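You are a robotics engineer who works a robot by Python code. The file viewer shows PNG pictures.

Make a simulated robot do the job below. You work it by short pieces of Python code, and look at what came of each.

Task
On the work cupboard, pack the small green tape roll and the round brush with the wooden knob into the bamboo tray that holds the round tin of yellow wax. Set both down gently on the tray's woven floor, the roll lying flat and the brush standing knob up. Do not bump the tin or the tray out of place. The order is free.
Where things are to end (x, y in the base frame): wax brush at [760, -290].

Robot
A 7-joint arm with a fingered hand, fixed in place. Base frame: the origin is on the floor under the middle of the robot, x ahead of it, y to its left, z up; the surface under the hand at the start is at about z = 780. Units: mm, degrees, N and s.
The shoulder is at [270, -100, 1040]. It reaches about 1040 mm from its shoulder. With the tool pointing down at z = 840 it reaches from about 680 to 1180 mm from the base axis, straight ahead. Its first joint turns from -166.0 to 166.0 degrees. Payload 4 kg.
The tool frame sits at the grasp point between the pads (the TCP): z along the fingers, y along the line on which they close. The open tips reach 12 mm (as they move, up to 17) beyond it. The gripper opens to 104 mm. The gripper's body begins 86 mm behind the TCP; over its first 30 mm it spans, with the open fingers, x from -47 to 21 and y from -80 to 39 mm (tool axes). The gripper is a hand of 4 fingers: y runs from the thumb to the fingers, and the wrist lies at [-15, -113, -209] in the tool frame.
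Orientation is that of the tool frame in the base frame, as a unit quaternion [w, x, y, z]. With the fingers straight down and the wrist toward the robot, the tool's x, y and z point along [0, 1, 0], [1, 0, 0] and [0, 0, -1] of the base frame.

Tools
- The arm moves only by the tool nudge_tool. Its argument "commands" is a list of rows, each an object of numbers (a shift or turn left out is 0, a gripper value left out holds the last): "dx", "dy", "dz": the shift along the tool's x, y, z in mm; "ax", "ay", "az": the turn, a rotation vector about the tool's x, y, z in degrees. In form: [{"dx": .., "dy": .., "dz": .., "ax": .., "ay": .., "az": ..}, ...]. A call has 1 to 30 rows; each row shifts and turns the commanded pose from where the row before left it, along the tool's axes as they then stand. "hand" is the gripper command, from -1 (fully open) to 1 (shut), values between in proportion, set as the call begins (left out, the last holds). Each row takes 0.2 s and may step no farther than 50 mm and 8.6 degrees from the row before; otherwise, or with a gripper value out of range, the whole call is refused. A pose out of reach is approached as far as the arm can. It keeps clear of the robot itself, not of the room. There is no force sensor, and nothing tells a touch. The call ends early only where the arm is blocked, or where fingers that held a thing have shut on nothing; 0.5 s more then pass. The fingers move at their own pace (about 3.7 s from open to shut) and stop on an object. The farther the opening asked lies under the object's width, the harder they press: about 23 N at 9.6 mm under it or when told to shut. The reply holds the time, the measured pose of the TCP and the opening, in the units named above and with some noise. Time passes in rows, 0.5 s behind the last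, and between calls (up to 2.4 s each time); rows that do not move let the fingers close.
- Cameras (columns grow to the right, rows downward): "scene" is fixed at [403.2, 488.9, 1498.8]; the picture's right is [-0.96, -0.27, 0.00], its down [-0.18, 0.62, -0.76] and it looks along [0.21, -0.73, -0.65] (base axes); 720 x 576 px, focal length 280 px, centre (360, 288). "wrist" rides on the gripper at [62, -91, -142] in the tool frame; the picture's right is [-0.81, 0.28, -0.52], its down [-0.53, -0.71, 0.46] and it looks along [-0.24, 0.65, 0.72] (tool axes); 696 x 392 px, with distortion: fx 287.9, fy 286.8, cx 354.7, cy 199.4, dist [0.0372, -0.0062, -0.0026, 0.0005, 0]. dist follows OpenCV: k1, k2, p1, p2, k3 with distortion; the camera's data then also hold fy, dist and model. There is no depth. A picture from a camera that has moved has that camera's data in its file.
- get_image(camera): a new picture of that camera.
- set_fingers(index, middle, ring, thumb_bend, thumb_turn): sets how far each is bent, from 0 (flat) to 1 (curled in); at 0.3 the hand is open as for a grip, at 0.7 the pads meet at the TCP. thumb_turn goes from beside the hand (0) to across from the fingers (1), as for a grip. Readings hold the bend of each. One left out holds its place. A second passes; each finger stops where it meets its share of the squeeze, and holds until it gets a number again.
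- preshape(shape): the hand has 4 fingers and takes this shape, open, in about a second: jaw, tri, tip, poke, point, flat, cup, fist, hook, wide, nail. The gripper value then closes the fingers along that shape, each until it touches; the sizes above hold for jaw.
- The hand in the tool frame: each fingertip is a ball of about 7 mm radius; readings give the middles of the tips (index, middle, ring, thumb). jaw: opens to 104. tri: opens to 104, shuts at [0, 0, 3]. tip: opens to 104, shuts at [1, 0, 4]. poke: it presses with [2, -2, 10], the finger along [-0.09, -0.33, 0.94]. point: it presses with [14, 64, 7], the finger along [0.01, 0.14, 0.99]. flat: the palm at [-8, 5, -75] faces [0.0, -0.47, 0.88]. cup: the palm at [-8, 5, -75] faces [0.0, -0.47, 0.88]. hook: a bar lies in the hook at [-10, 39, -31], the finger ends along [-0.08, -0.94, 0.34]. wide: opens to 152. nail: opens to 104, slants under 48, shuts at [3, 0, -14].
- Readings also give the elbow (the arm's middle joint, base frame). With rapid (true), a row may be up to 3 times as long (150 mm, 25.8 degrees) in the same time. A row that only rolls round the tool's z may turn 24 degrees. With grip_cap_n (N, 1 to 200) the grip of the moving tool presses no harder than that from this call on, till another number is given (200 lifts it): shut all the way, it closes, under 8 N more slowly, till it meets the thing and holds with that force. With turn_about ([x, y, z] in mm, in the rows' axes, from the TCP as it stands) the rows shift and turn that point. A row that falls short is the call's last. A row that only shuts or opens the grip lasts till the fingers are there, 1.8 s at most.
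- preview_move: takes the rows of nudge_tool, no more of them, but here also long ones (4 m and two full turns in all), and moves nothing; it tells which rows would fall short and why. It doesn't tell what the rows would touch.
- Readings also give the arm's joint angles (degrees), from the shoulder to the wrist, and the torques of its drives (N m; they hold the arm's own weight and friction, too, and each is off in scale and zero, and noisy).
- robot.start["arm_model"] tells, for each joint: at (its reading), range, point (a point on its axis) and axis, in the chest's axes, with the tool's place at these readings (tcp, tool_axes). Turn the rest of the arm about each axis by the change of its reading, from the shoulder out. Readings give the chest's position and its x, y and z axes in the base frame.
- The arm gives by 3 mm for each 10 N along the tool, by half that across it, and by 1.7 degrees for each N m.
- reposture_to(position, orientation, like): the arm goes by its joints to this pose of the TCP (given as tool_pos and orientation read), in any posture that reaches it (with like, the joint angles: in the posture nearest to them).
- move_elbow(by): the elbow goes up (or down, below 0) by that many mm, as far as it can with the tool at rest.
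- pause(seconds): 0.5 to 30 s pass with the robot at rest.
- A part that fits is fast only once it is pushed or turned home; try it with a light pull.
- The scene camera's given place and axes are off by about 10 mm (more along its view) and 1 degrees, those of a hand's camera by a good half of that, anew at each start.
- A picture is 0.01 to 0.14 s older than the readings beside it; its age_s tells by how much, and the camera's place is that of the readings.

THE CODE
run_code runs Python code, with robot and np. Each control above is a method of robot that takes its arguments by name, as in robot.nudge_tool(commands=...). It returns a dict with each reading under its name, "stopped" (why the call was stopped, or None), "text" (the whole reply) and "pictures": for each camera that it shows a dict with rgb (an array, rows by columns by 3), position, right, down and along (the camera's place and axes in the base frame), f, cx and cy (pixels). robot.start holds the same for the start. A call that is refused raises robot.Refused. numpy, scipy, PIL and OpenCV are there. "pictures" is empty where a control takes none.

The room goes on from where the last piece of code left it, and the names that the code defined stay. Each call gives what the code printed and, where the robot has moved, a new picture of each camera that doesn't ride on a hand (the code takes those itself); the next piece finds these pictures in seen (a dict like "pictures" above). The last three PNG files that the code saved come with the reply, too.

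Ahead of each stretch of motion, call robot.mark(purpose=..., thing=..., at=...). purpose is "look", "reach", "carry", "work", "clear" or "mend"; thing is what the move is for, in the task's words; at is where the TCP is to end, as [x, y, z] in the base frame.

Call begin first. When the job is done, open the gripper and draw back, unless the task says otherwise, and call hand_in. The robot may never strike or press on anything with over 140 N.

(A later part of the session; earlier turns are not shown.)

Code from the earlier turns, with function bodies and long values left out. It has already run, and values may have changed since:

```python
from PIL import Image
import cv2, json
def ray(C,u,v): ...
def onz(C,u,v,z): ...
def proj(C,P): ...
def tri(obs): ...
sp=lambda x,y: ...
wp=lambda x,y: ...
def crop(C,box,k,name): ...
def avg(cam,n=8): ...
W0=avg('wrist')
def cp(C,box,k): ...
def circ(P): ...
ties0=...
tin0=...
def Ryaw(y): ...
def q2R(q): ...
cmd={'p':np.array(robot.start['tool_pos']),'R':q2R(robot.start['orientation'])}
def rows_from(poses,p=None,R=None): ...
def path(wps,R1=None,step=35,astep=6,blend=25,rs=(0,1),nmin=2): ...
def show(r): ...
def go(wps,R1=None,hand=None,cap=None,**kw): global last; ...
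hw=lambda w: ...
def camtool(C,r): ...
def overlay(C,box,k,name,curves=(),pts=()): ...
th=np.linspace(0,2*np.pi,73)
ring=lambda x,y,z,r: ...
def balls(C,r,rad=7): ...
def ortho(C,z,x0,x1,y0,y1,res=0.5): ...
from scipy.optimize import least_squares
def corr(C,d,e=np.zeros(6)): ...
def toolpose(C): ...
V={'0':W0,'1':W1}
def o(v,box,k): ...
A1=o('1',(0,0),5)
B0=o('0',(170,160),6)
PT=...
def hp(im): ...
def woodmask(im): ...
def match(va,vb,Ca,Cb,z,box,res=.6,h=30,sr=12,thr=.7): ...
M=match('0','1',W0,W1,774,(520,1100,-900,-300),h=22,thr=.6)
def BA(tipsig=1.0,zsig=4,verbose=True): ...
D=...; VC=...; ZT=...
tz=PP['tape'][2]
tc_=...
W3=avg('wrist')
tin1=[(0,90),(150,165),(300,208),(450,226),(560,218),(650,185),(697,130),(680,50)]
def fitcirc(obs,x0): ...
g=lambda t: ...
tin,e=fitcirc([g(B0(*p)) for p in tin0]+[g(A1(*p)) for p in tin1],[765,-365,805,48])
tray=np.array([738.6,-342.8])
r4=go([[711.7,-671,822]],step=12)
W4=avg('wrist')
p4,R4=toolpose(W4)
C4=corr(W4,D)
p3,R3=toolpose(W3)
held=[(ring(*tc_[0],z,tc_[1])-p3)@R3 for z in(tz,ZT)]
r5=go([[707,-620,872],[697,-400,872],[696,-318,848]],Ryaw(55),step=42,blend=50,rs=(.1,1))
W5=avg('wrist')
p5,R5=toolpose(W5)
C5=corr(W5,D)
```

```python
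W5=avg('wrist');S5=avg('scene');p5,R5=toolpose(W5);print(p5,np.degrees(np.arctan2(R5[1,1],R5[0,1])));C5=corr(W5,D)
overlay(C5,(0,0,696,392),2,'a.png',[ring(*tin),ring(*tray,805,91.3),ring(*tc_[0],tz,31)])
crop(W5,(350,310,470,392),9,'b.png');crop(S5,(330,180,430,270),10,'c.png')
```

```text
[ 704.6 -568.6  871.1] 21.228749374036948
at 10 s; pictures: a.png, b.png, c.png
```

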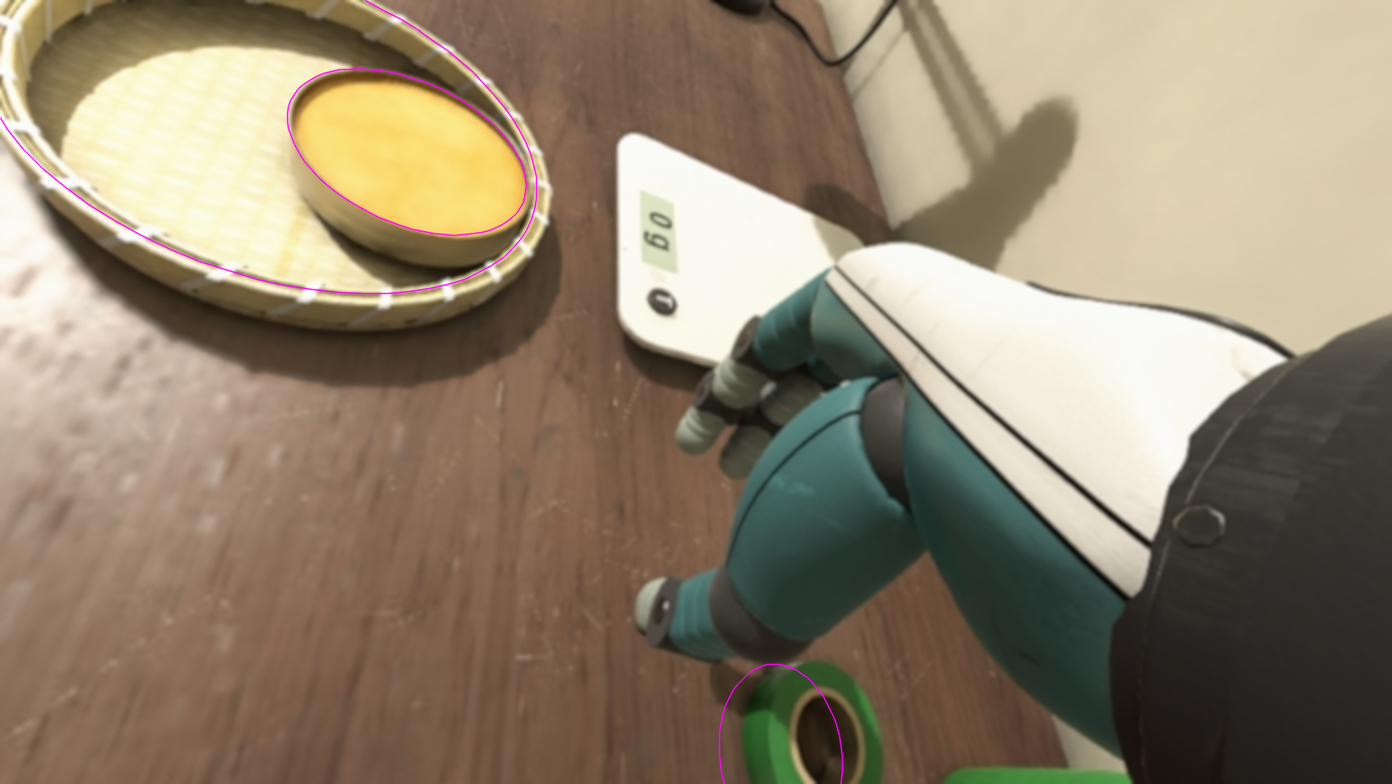

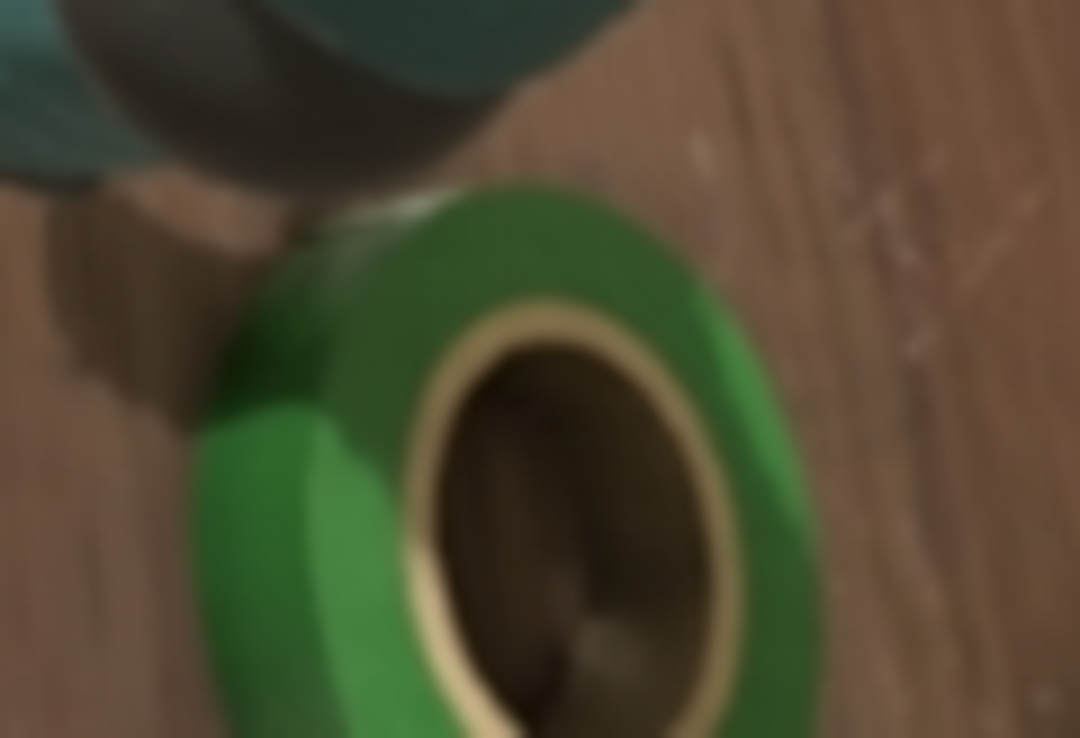

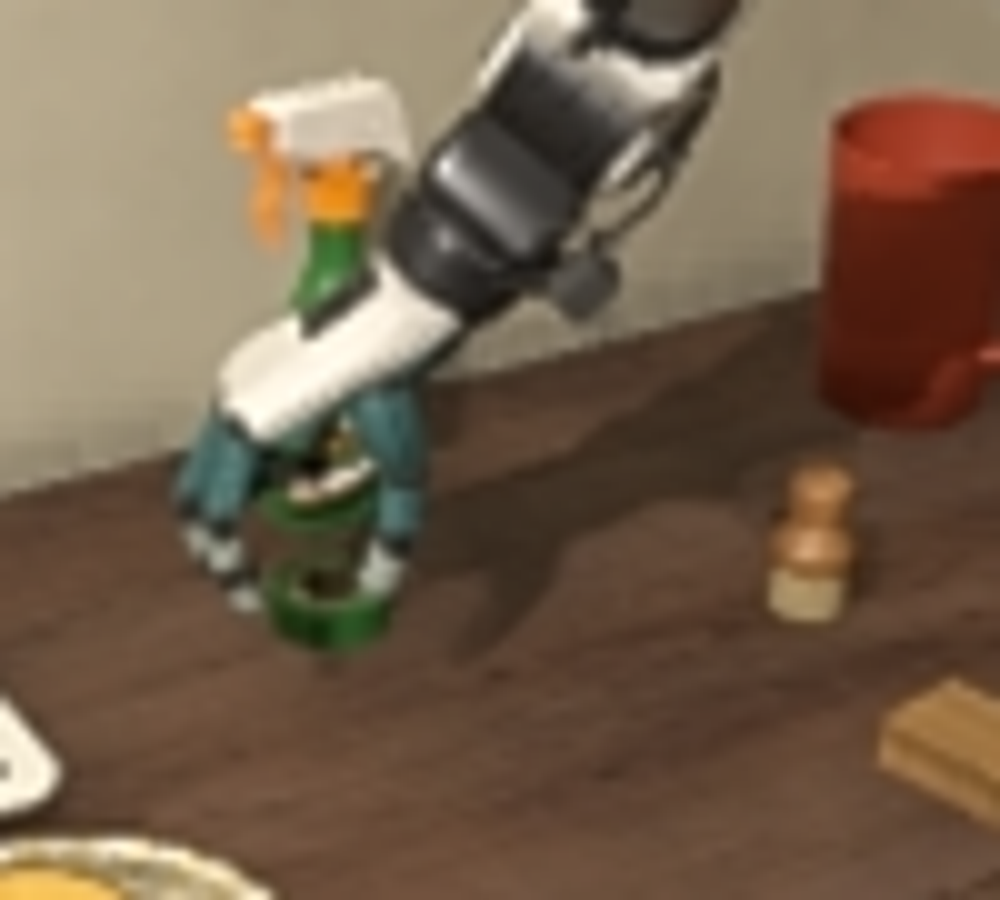

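```python
V.update({'2':W3,'5':W5})
def sub(M,n):
    ks=list(M);return {k:M[k] for k in [ks[i] for i in np.unique(np.linspace(0,len(ks)-1,n).astype(int))]} if ks else {}
for k in list(M): PT.pop(k,None)
PT.update(sub(M,12))
for va,vb in(('1','2'),('1','5'),('0','5'),('2','5')):
    m_=match(va,vb,corr(V[va],D),corr(V[vb],D),ZT,(520,1000,-800,-300),h=22,thr=.7);print(va,vb,len(m_));PT.update(sub(m_,14))
F5=o('5',(150,60),3)
D,ZT,VC,PP=BA(1.2)
G5=o('5',(350,310),9)
tz=ZT+19
core=circ([onz(*g(G5(*p)),tz) for p in[(545,298),(640,337),(715,460),(745,600),(725,700),(450,350),(403,500),(420,640),(465,730)]])
tc_=circ([onz(*g(G5(*p)),tz) for p in[(525,182),(640,225),(740,340),(808,500),(822,680),(420,225),(305,500),(345,720)]]);print(core,tc_,PP['tape'])
overlay(VC['5'],(350,310,470,392),9,'a.png',[ring(*core[0],tz,core[1]),ring(*core[0],tz,30.5),ring(*core[0],ZT,30.5)])
Image.fromarray(np.hstack([cv2.resize(x['rgb'][190:350,280:400],None,fx=5,fy=5,interpolation=cv2.INTER_CUBIC) for x in(W3,W4)])).save('b.png')
```

```text
1 2 130
1 5 74
0 5 41
2 5 55
d [  4.88  -1.54  -2.35   0.24   0.22   0.1  778.82 804.73] sd [0.7  0.73 1.43 0.12 0.18 0.18 1.49 1.48] rms 0.29 tips [ 0.08  0.13  0.2  -0.35  0.07  0.49]
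(array([ 728.4, -685.9]), np.float64(20.8), np.float64(0.23)) (array([ 728.1, -686.1]), np.float64(31.3), np.float64(0.21)) [ 710.4 -671.9  798.4]
at 10 s; pictures: a.png, b.png
```

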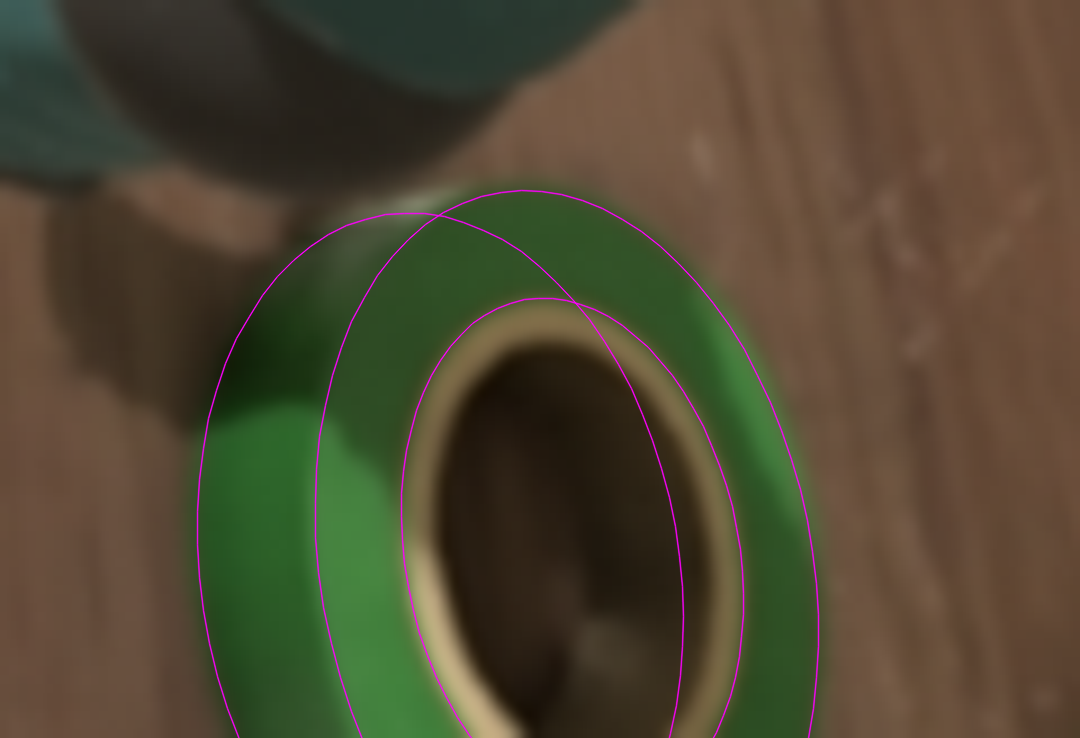

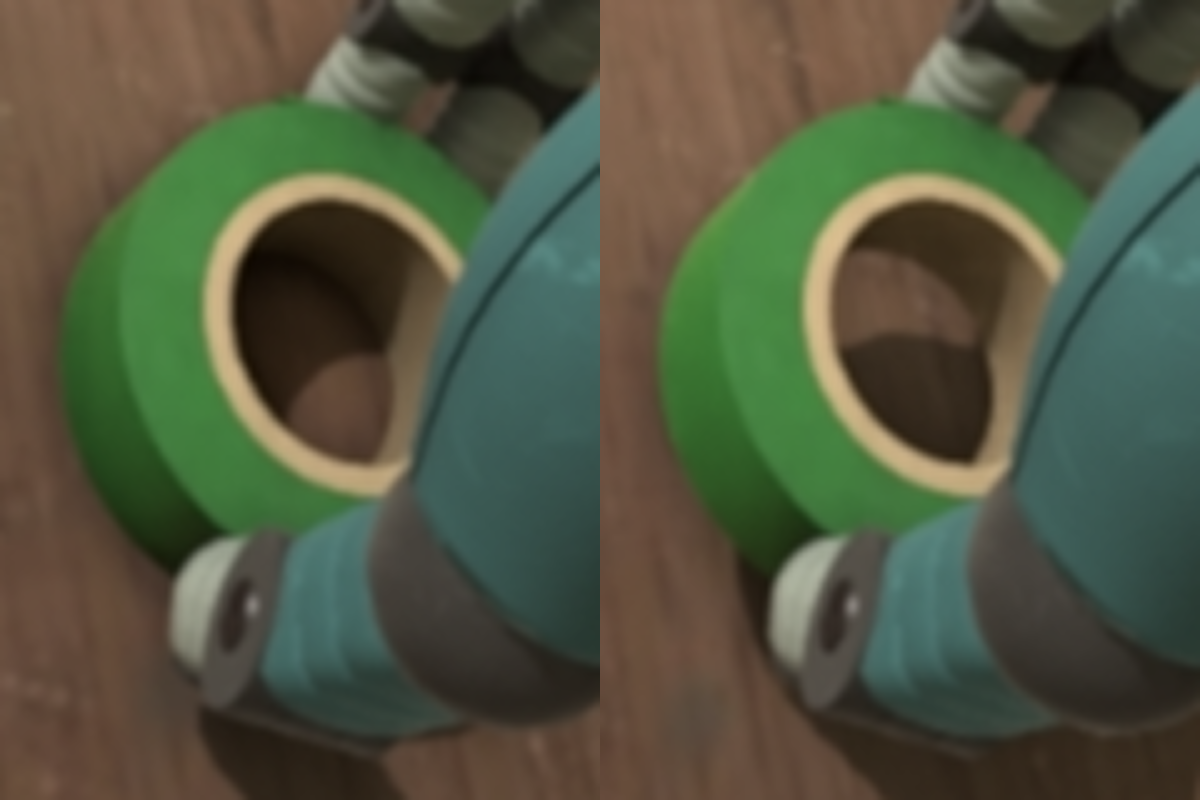

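```python
cmd['p']=(p5+np.array(r5['tool_pos']))/2;cmd['R']=R5
robot.mark(purpose='mend',thing='small green tape roll',at=[728,-686,792])
r6=go([[728.3,-686,850],[728.3,-686,792]],Ryaw(22),hand=hw(86),step=19,blend=28)
W6=avg('wrist');p6,R6=toolpose(W6);print(p6);C6=corr(W6,D)
overlay(C6,(220,140,440,392),4,'a.png',[ring(*core[0],tz,31),ring(*core[0],ZT,31)]+balls(C6,r6))
crop(W6,(0,0,696,392),2,'b.png')
```

```text
{'stopped': None, 'time': 13.0, 'tool_pos': [729.7, -686.0, 791.2], 'orientation': [0.001, 0.561, 0.828, -0.003], 'width': 86.7, 'shape': 'tri', 'bend': [0.37, 0.37, 0.95, 0.37, 0.98], 'fingertips': [[9.9, 49.5, 3.9], [-8.6, 50.1, 3.4], [-24.5, -7.4, -56.0], [0.3, -51.3, 2.4]], 'joint angles': [60.5, 64.4, -0.6, 60.3, 44.9, 58.6, -108.1], 'joint torques': [0.77, -26.06, 0.57, -10.62, 0.6, 0.09, -0.27]} cmd [ 728.3 -686.   792. ]
[ 727.3 -686.7  791.8]
at 13 s; pictures: scene, a.png, b.png
```

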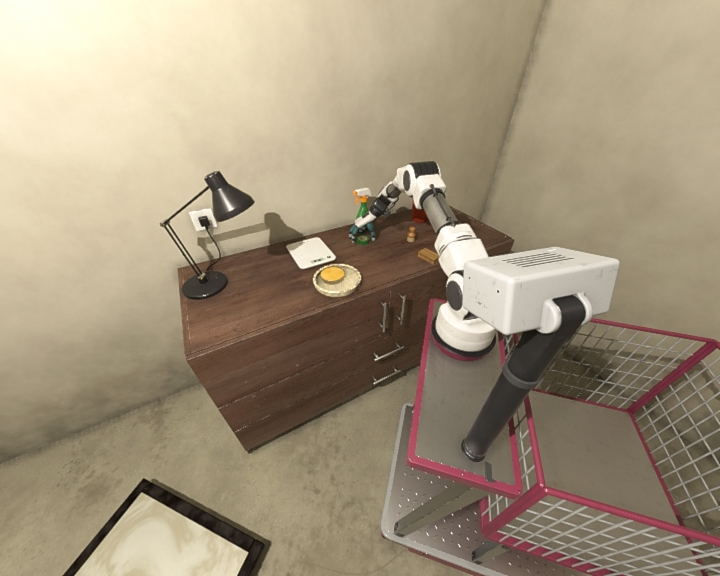

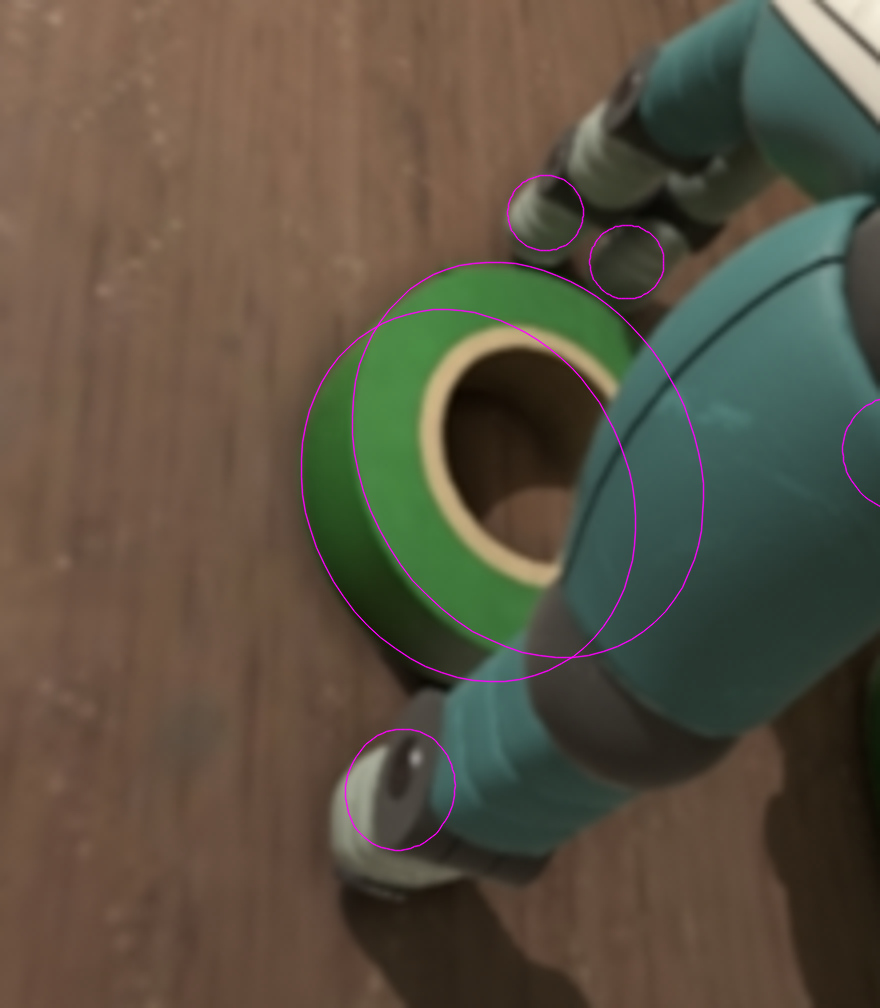

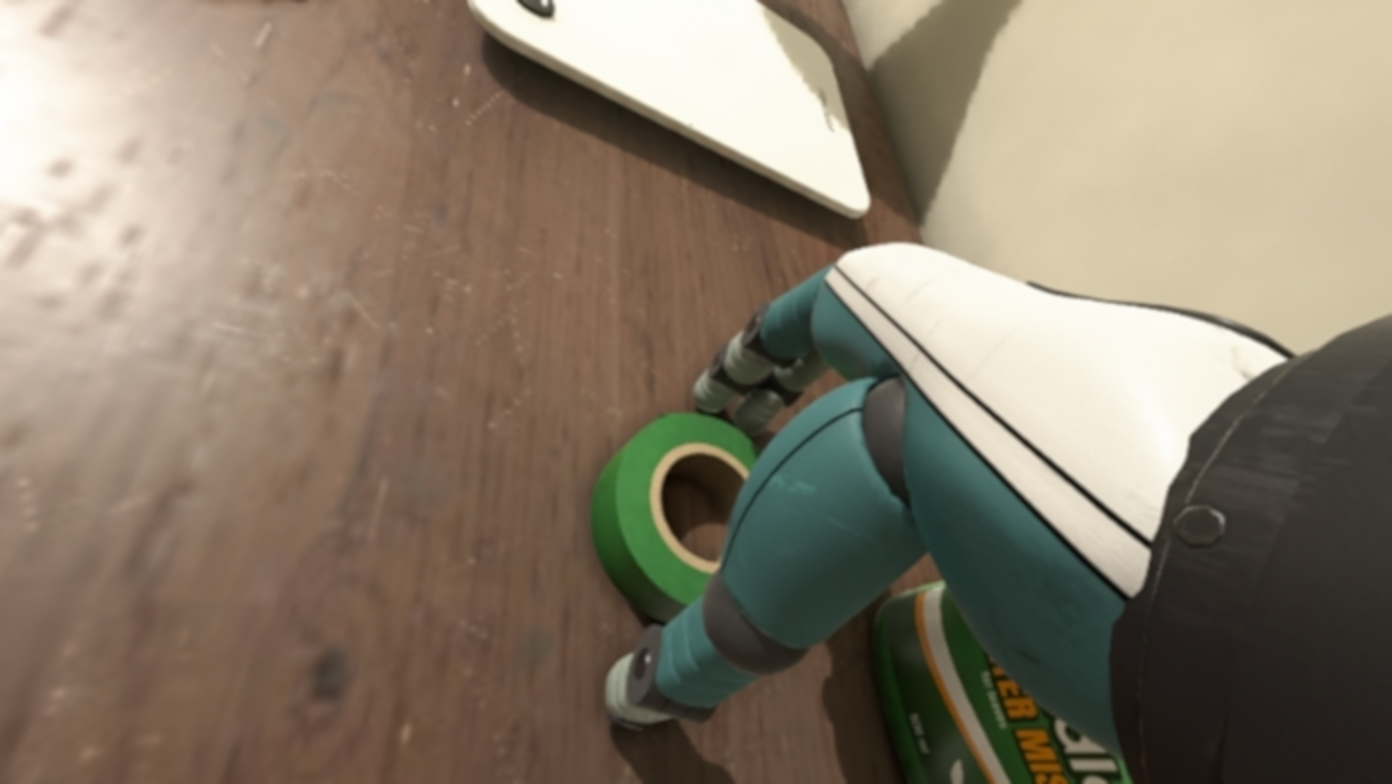

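```python
r7=robot.nudge_tool(commands=[{},{},{}],hand=1,grip_cap_n=10);show(r7)
W7=avg('wrist');p7,R7=toolpose(W7);print(p7);C7=corr(W7,D)
def balls(C,r,rad=7,pose=None):
    p,R=pose;out=[]
    for t in r['fingertips']:
        P=p+R@t;d=P-C['position'];d/=np.linalg.norm(d);u=np.cross(d,[0,0,1]);u/=np.linalg.norm(u);v=np.cross(d,u)
        out.append(P+rad*(np.outer(np.cos(th),u)+np.outer(np.sin(th),v)))
    return out
overlay(C7,(260,160,420,370),5,'a.png',[ring(*core[0],tz,31),ring(*core[0],ZT,31)]+balls(C7,r7,pose=(p7,R7)))
```

```text
{'stopped': None, 'time': 15.5, 'tool_pos': [729.6, -686.1, 791.3], 'orientation': [0.001, 0.561, 0.828, -0.003], 'width': 53.1, 'shape': 'tri', 'bend': [0.5, 0.51, 0.99, 0.49, 1.0], 'fingertips': [[9.6, 31.9, 4.1], [-9.4, 31.8, 3.6], [-24.7, -6.8, -61.6], [-0.3, -37.3, 3.6]], 'joint angles': [60.5, 64.4, -0.6, 60.4, 44.9, 58.5, -108.1], 'joint torques': [0.75, -26.15, 0.63, -11.35, 0.55, 0.22, -0.26]} cmd [ 728.3 -686.   792. ]
[ 727.3 -686.8  791.9]
at 16 s; pictures: scene, a.png
```

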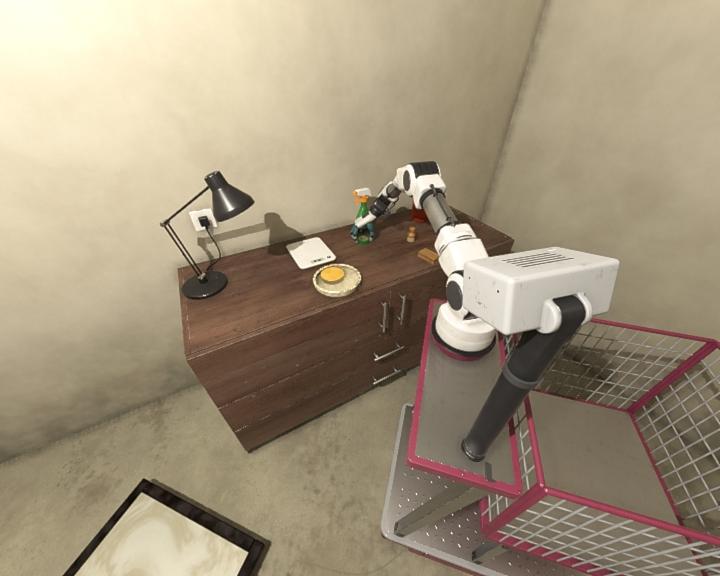

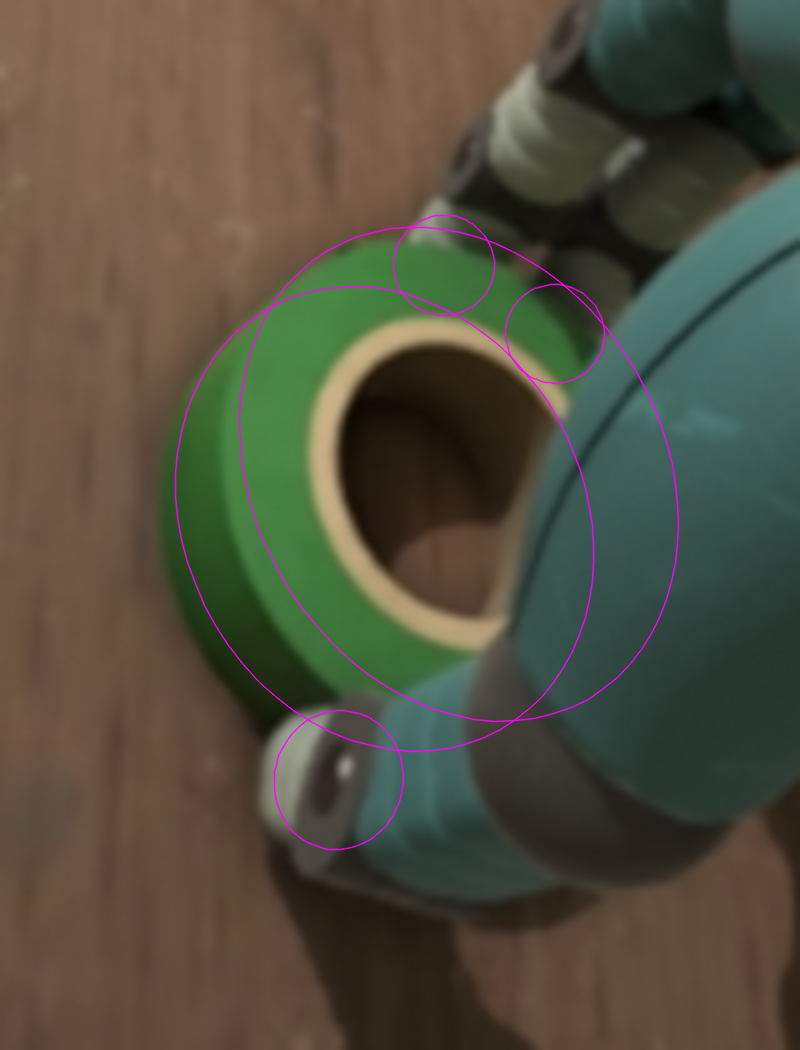

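```python
robot.mark(purpose='carry',thing='small green tape roll',at=[696,-318,796])
r8=go([[728.3,-686,804],[718,-590,808]],Ryaw(30),step=18,blend=8)
W8=avg('wrist');p8,R8=toolpose(W8);print(p8)
Image.fromarray(np.hstack([cv2.resize(x['rgb'][190:350,280:400],None,fx=5,fy=5,interpolation=cv2.INTER_CUBIC) for x in(W7,W8)])).save('b.png')
```

```text
{'stopped': None, 'time': 17.8, 'tool_pos': [718.6, -590.4, 807.3], 'orientation': [-0.002, 0.502, 0.865, -0.001], 'width': 53.1, 'shape': 'tri', 'bend': [0.5, 0.51, 1.0, 0.48, 1.0], 'fingertips': [[9.6, 31.9, 4.1], [-9.4, 31.8, 3.6], [-25.4, -5.4, -65.6], [-0.3, -37.3, 3.6]], 'joint angles': [58.4, 53.9, 1.8, 81.0, 46.0, 53.5, -118.4], 'joint torques': [0.12, -23.71, 0.91, -9.64, 0.49, 0.29, -0.23]} cmd [ 718. -590.  808.]
[ 717.9 -587.7  808. ]
at 18 s; pictures: scene, b.png
```

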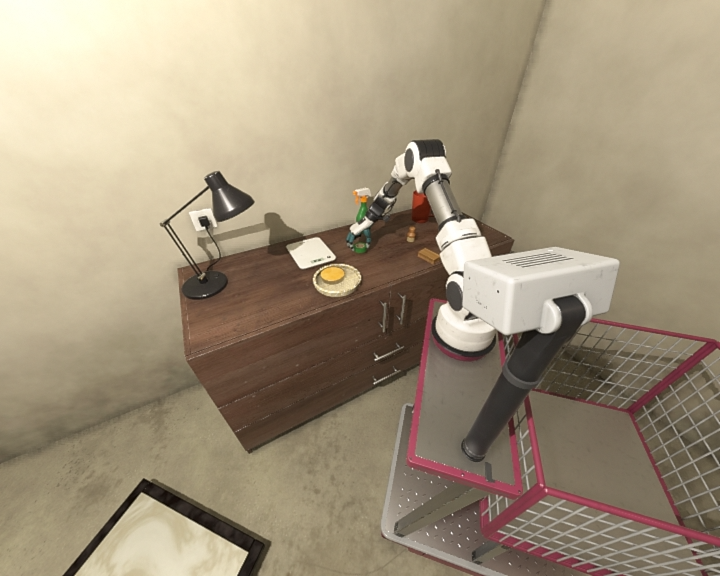

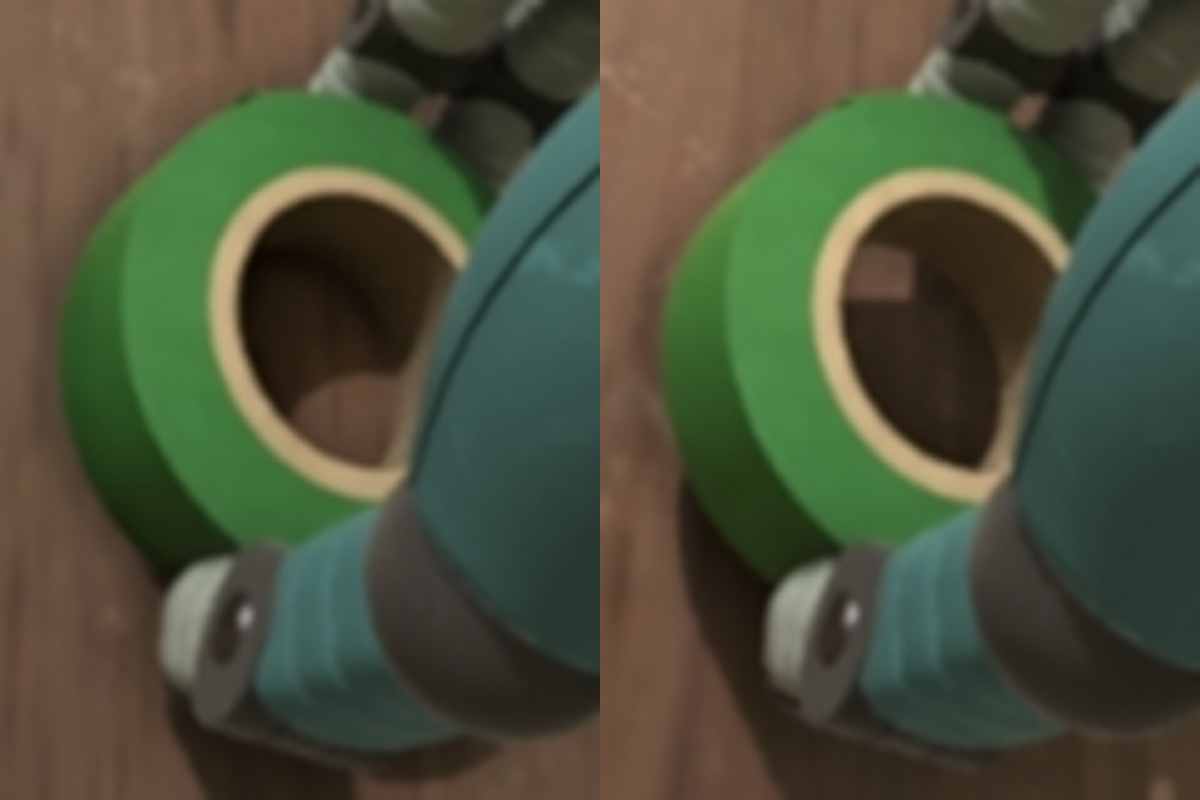

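```python
r9=go([[708,-515,838],[697,-316,834]],Ryaw(55),step=26,blend=35)
W9=avg('wrist');p9,R9=toolpose(W9);print(p9);C9=corr(W9,D)
overlay(C9,(150,60,500,392),3,'a.png',[ring(*tin),ring(tin[0],tin[1],783,tin[3]),ring(*tray,805,91.3),ring(760,-290,783,20),ring(696,-318,783,31)])
crop(W9,(150,60,500,392),3,'b.png')
crop(W5,(0,0,290,175),5,'c.png')
```

```text
{'stopped': None, 'time': 21.7, 'tool_pos': [697.8, -314.6, 832.7], 'orientation': [0.0, 0.302, 0.953, -0.001], 'width': 52.5, 'shape': 'tri', 'bend': [0.5, 0.51, 1.0, 0.5, 1.0], 'fingertips': [[9.6, 31.9, 4.1], [-9.4, 31.8, 3.6], [-25.2, -3.9, -66.4], [-0.3, -37.3, 3.6]], 'joint angles': [51.2, 36.5, 13.7, 117.1, 47.2, 40.8, -134.9], 'joint torques': [0.61, -17.21, 1.62, -7.08, 0.27, 0.75, -0.28]} cmd [ 697. -316.  834.]
[ 697.  -315.2  832.9]
at 22 s; pictures: scene, a.png, b.png, c.png
```

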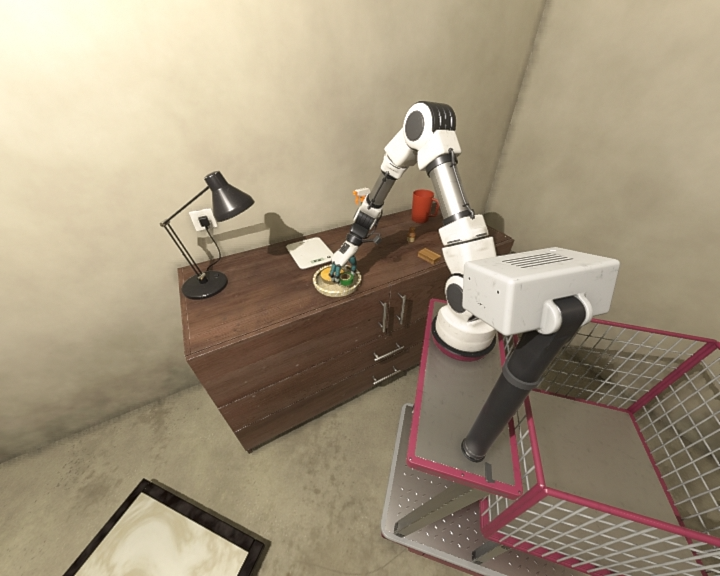

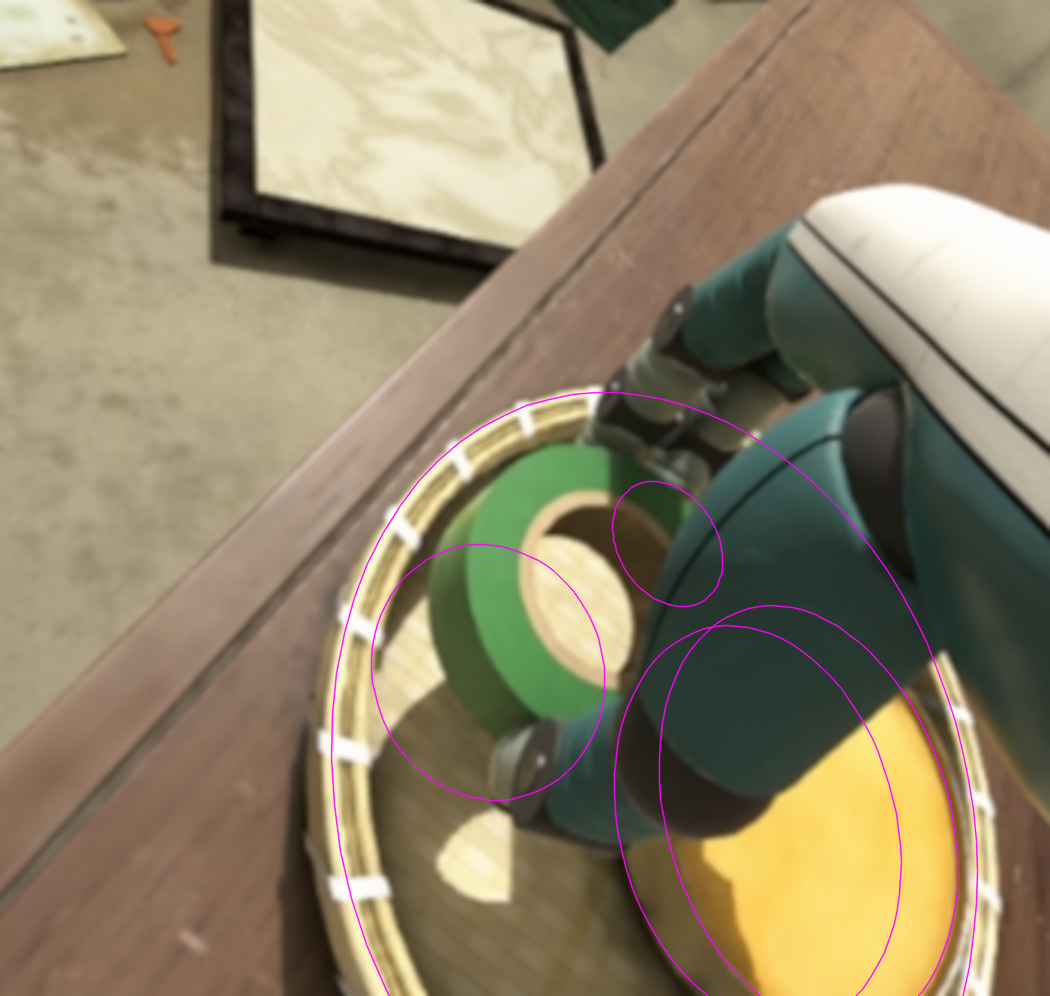

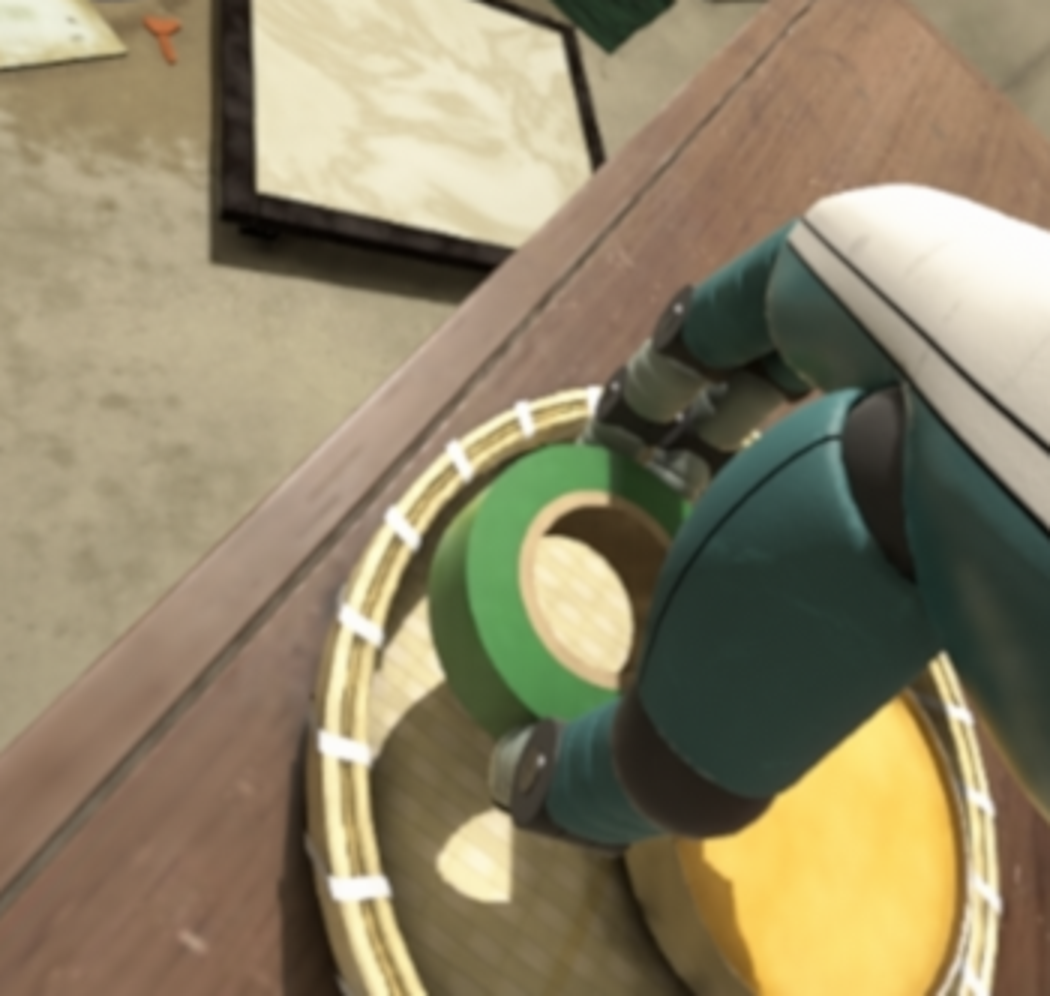

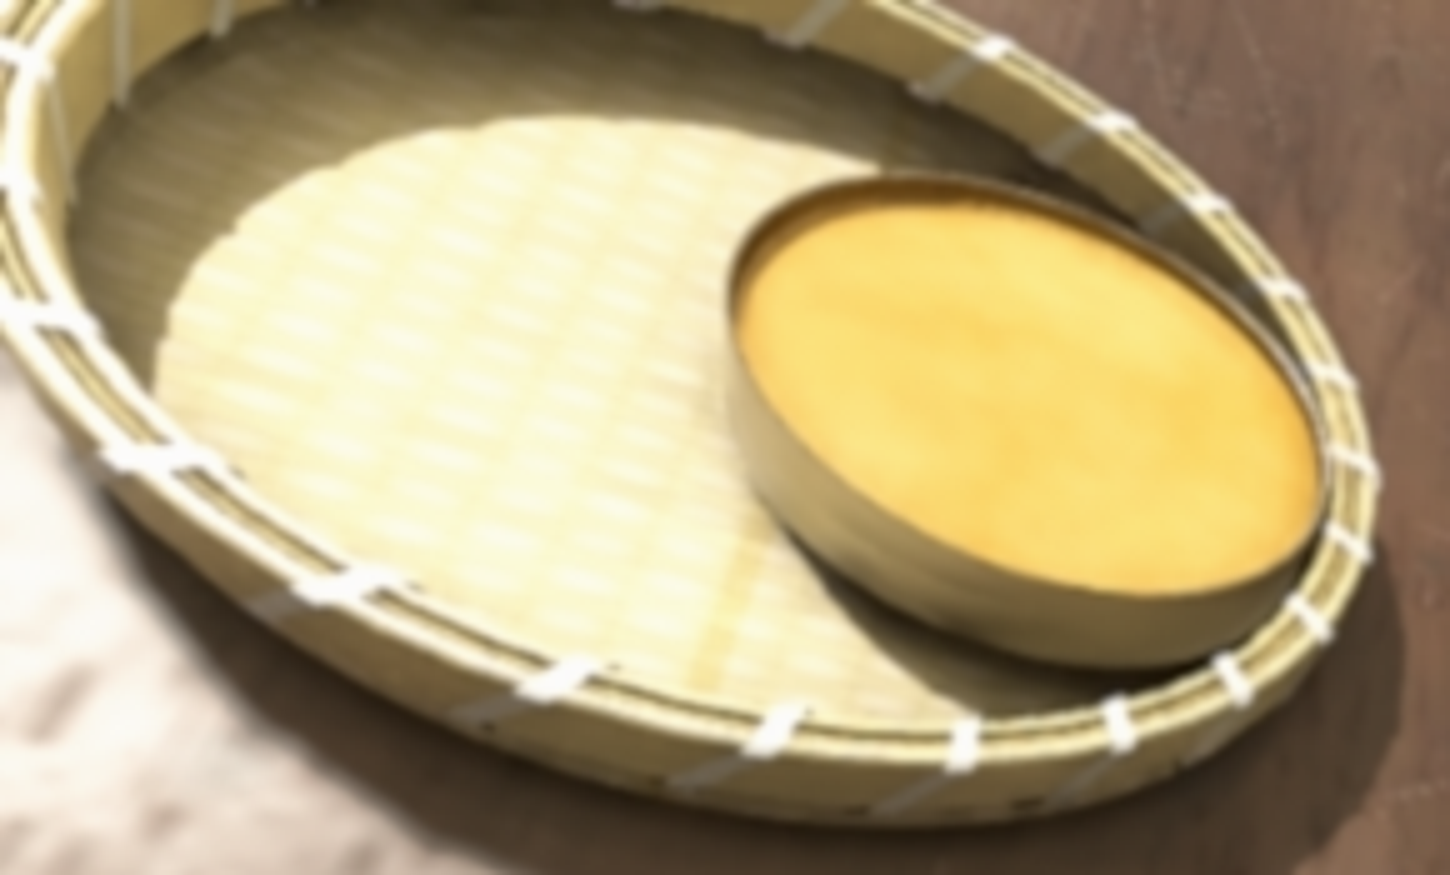

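```python
V['9']=W9;H9=o('9',(150,60),3);H5=o('5',(0,0),5)
ties9=[(525,418),(459,460),(402,528),(361,625),(344,747),(359,887),(960,713),(981,800),(986,895)]
ties5=[(992,48),(1108,122),(1208,202),(1285,290),(1333,378),(1353,463),(1345,542),(1308,615),(1231,678),(1117,722),(963,742),(775,728),(558,677),(345,586),(160,457)]
T0=np.array([onz(VC['0'],*B0(*p)[1:],805) for p in ties0])
def addties(v,H,L):
    for p in L:
        t=H(*p);P=onz(corr(V[v],D),t[1],t[2],805);i=int(np.argmin(np.linalg.norm(T0-P,axis=1)))
        if np.linalg.norm(T0[i]-P)>8: print('skip',p,np.linalg.norm(T0[i]-P));continue
        PT.setdefault(f'r{i}',[B0(*ties0[i])]).append(t)
addties('9',H9,ties9);addties('5',H5,ties5)
m_=match('0','9',corr(W0,D),C9,ZT,(520,1100,-600,0),h=22,thr=.7);print(len(m_));PT.update(sub(m_,12))
D,ZT,VC,PP=BA(1.2)
RP=np.array([PP[k] for k in PP if k[0]=='r']);zr=RP[:,2].mean();tray=circ(RP)[0];print('tray',circ(RP),zr)
tin5=[(730,300),(770,212),(900,173),(1050,195),(1200,290),(1300,400),(1329,480),(1290,558),(1150,598),(1000,570),(850,485),(760,390)]
tin9=[(678,850),(700,930),(738,995),(957,900),(950,780),(915,697)]
tin,e=fitcirc([g(H5(*p)) for p in tin5]+[g(H9(*p)) for p in tin9]+[g(B0(*p)) for p in tin0],tin);print('tin',tin,e)
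bot=[H5(*p) for p in[(800,542),(900,608),(1000,648),(1120,669)]]+[H9(*p) for p in[(626,870),(640,925),(675,985)]]
for z in(780,782,784,786): print(z,np.array([np.linalg.norm(onz(*g(t),z)[:2]-tin[:2]) for t in bot]),np.array([np.linalg.norm(onz(*g(H5(*p)),z)[:2]-tray) for p in[(100,125),(170,55),(260,12),(720,15),(850,62),(980,122)]]))
C9=VC['9'];ztop=p9[2]+(ZT+19-791.6)
h9=circ([onz(*g(H9(*p)),ztop) for p in[(590,490),(540,510),(519,570),(535,630),(575,672),(615,689),(660,517)]]);print(h9,h9[0]-p9[:2],circ([onz(*g(H9(*p)),ztop) for p in[(570,444),(500,475),(467,570),(490,660),(530,712),(680,500)]]))
overlay(C9,(240,170,490,392),4,'a.png',[ring(*tin),ring(tin[0],tin[1],783,tin[3]),ring(*tray,zr,86.5),ring(*h9[0],ztop,30.7),ring(*h9[0],ztop-19,30.7),ring(*h9[0],783,30.7)])
```

```text
84
d [  4.81  -1.43  -1.52   0.24   0.27   0.19 778.72 804.38] sd [0.53 0.63 1.2  0.1  0.11 0.12 1.4  1.33] rms 0.29 tips [-0.05 -0.06  0.16 -0.52 -0.01  1.16]
tray (array([ 741. , -344.8]), np.float64(91.4), np.float64(0.23)) 804.3763572727495
tin [ 769.8 -367.6  802.6   49.2] 1.38
780 [49.  47.6 47.3 48.3 49.  50.6 51.3] [ 92.1  94.7  96.8 102.9 101.5 101. ]
782 [50.2 49.2 49.  49.8 50.3 51.7 52.2] [90.9 93.  94.8 99.9 98.6 98.2]
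784 [51.4 50.7 50.7 51.3 51.5 52.9 53.1] [89.7 91.4 92.8 97.  95.7 95.3]
786 [52.6 52.3 52.3 52.8 52.7 54.  54. ] [88.6 89.8 90.8 94.1 92.7 92.5]
(array([ 696.2, -316. ]), np.float64(20.9), np.float64(0.24)) [-0.8 -0.8] (array([ 694.7, -315.9]), np.float64(30.6), np.float64(0.41))
at 22 s; pictures: a.png
```

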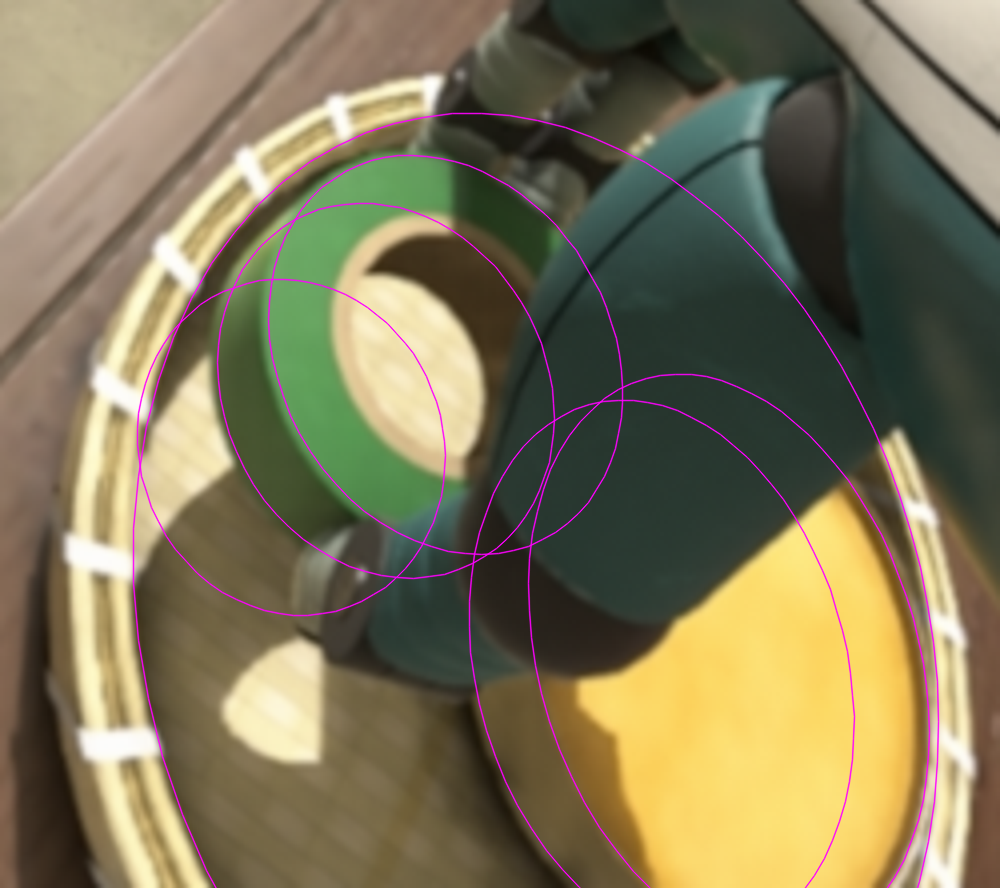

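```python
tin,e=fitcirc([g(H5(*p)) for p in tin5]+[g(H9(*p)) for p in tin9[3:]]+[g(B0(*p)) for p in tin0],tin);print('tin',tin,e)
for z in(780,782,784): print(z,np.array([np.linalg.norm(onz(*g(t),z)[:2]-tin[:2]) for t in bot]))
C8=corr(W8,D)
def hp2(im):
    g_=im[...,2].astype(np.float32);return cv2.GaussianBlur(g_,(0,0),2.5)/(cv2.GaussianBlur(g_,(0,0),10)+1)
box=(645,835,-440,-250)
ims=[ortho(C,782,*box,.4) for C in(VC['0'],VC['5'],C8,VC['9'])]
Image.fromarray(np.vstack([np.hstack(ims[:2]),np.hstack(ims[2:])])).save('a.png')
for nm,Ca,Cb,bx in(('0-8',VC['0'],C8,(680,712,-375,-310)),('0-5',VC['0'],VC['5'],(680,712,-375,-310)),('5-9',VC['5'],VC['9'],(680,712,-392,-355)),('8-9',C8,VC['9'],(680,712,-392,-355))):
    zs=np.arange(778,790,1.)
    print(nm,[(z,round(float(np.corrcoef(hp2(ortho(Ca,z,*bx,.3)).ravel(),hp2(ortho(Cb,z,*bx,.3)).ravel())[0,1]),2)) for z in map(float,zs)])
```

```text
tin [ 770.1 -367.3  802.5   49.1] 1.27
780 [49.4 48.  47.7 48.6 49.4 51.  51.7]
782 [50.5 49.6 49.4 50.1 50.6 52.1 52.6]
784 [51.7 51.1 51.  51.6 51.8 53.3 53.5]
0-8 [(778.0, -0.02), (779.0, -0.02), (780.0, -0.01), (781.0, -0.0), (782.0, -0.0), (783.0, -0.01), (784.0, -0.02), (785.0, -0.02), (786.0, -0.03), (787.0, -0.04), (788.0, -0.04), (789.0, -0.04)]
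0-5 [(778.0, 0.59), (779.0, 0.85), (780.0, 0.97), (781.0, 0.92), (782.0, 0.7), (783.0, 0.39), (784.0, 0.06), (785.0, -0.21), (786.0, -0.37), (787.0, -0.43), (788.0, -0.42), (789.0, -0.39)]
5-9 [(778.0, 0.25), (779.0, 0.24), (780.0, 0.22), (781.0, 0.19), (782.0, 0.14), (783.0, 0.1), (784.0, 0.07), (785.0, 0.06), (786.0, 0.06), (787.0, 0.06), (788.0, 0.06), (789.0, 0.04)]
8-9 [(778.0, 0.21), (779.0, 0.3), (780.0, 0.32), (781.0, 0.28), (782.0, 0.21), (783.0, 0.15), (784.0, 0.09), (785.0, 0.06), (786.0, 0.03), (787.0, 0.03), (788.0, 0.02), (789.0, -0.0)]
at 22 s; pictures: a.png
```

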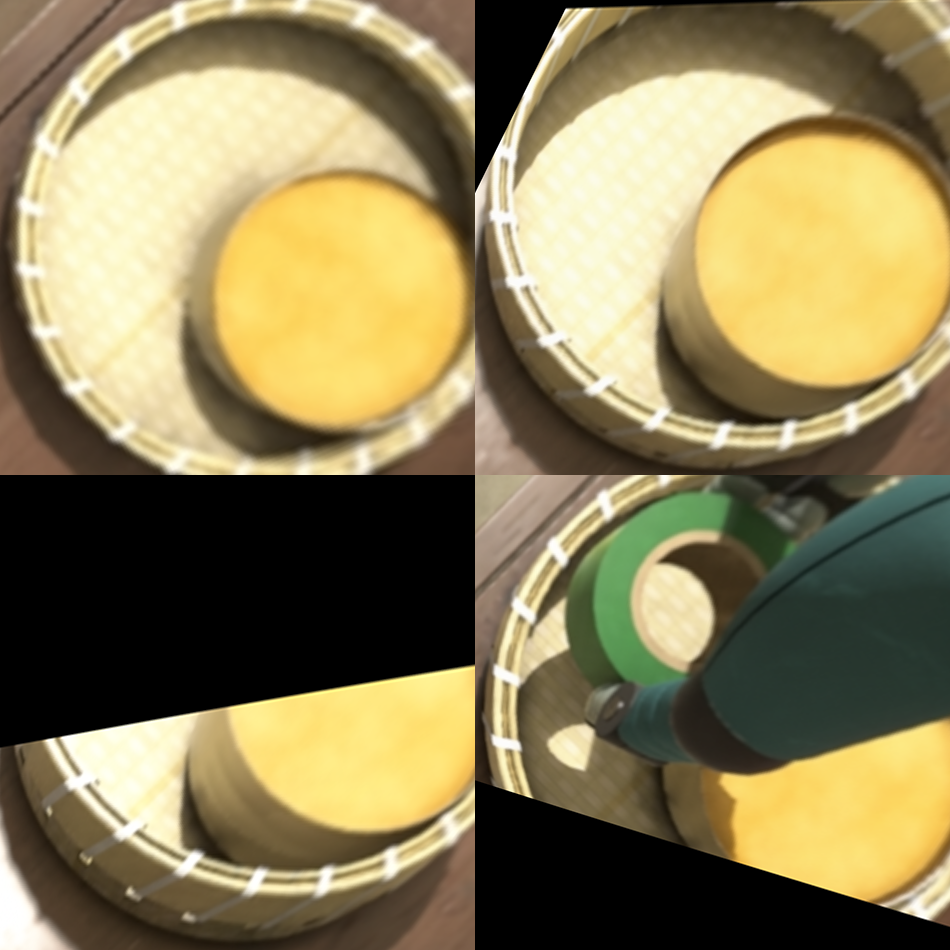

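```python
robot.mark(purpose='carry',thing='small green tape roll',at=[699.5,-319,793])
r10=go([[699.5,-319.3,822],[699.5,-319.3,793.3]],step=7,blend=6)
W10=avg('wrist');p10,R10=toolpose(W10);print(p10);C10=corr(W10,D)
overlay(C10,(240,150,540,392),4,'a.png',[ring(*tin),ring(tin[0],tin[1],780.2,tin[3]),ring(*tray,zr,86.5),ring(697.9,-319.9,780.2,30.7),ring(697.9,-319.9,799.2,30.7)])
Image.fromarray(np.hstack([cv2.resize(x['rgb'][190:350,280:400],None,fx=5,fy=5,interpolation=cv2.INTER_CUBIC) for x in(W9,W10)])).save('b.png')
```

```text
{'stopped': None, 'time': 23.7, 'tool_pos': [698.8, -318.5, 795.7], 'orientation': [0.001, 0.302, 0.953, 0.0], 'width': 52.5, 'shape': 'tri', 'bend': [0.5, 0.51, 1.0, 0.5, 1.0], 'fingertips': [[9.6, 31.9, 4.1], [-9.4, 31.8, 3.6], [-25.2, -3.9, -66.4], [0.8, -37.1, 2.9]], 'joint angles': [51.2, 41.5, 13.5, 116.1, 49.3, 38.1, -139.0], 'joint torques': [1.0, -16.26, 1.49, -4.91, 0.02, -0.19, -0.29]} cmd [ 699.5 -319.3  793.3]
[ 699.3 -318.2  792.9]
at 24 s; pictures: scene, a.png, b.png
```

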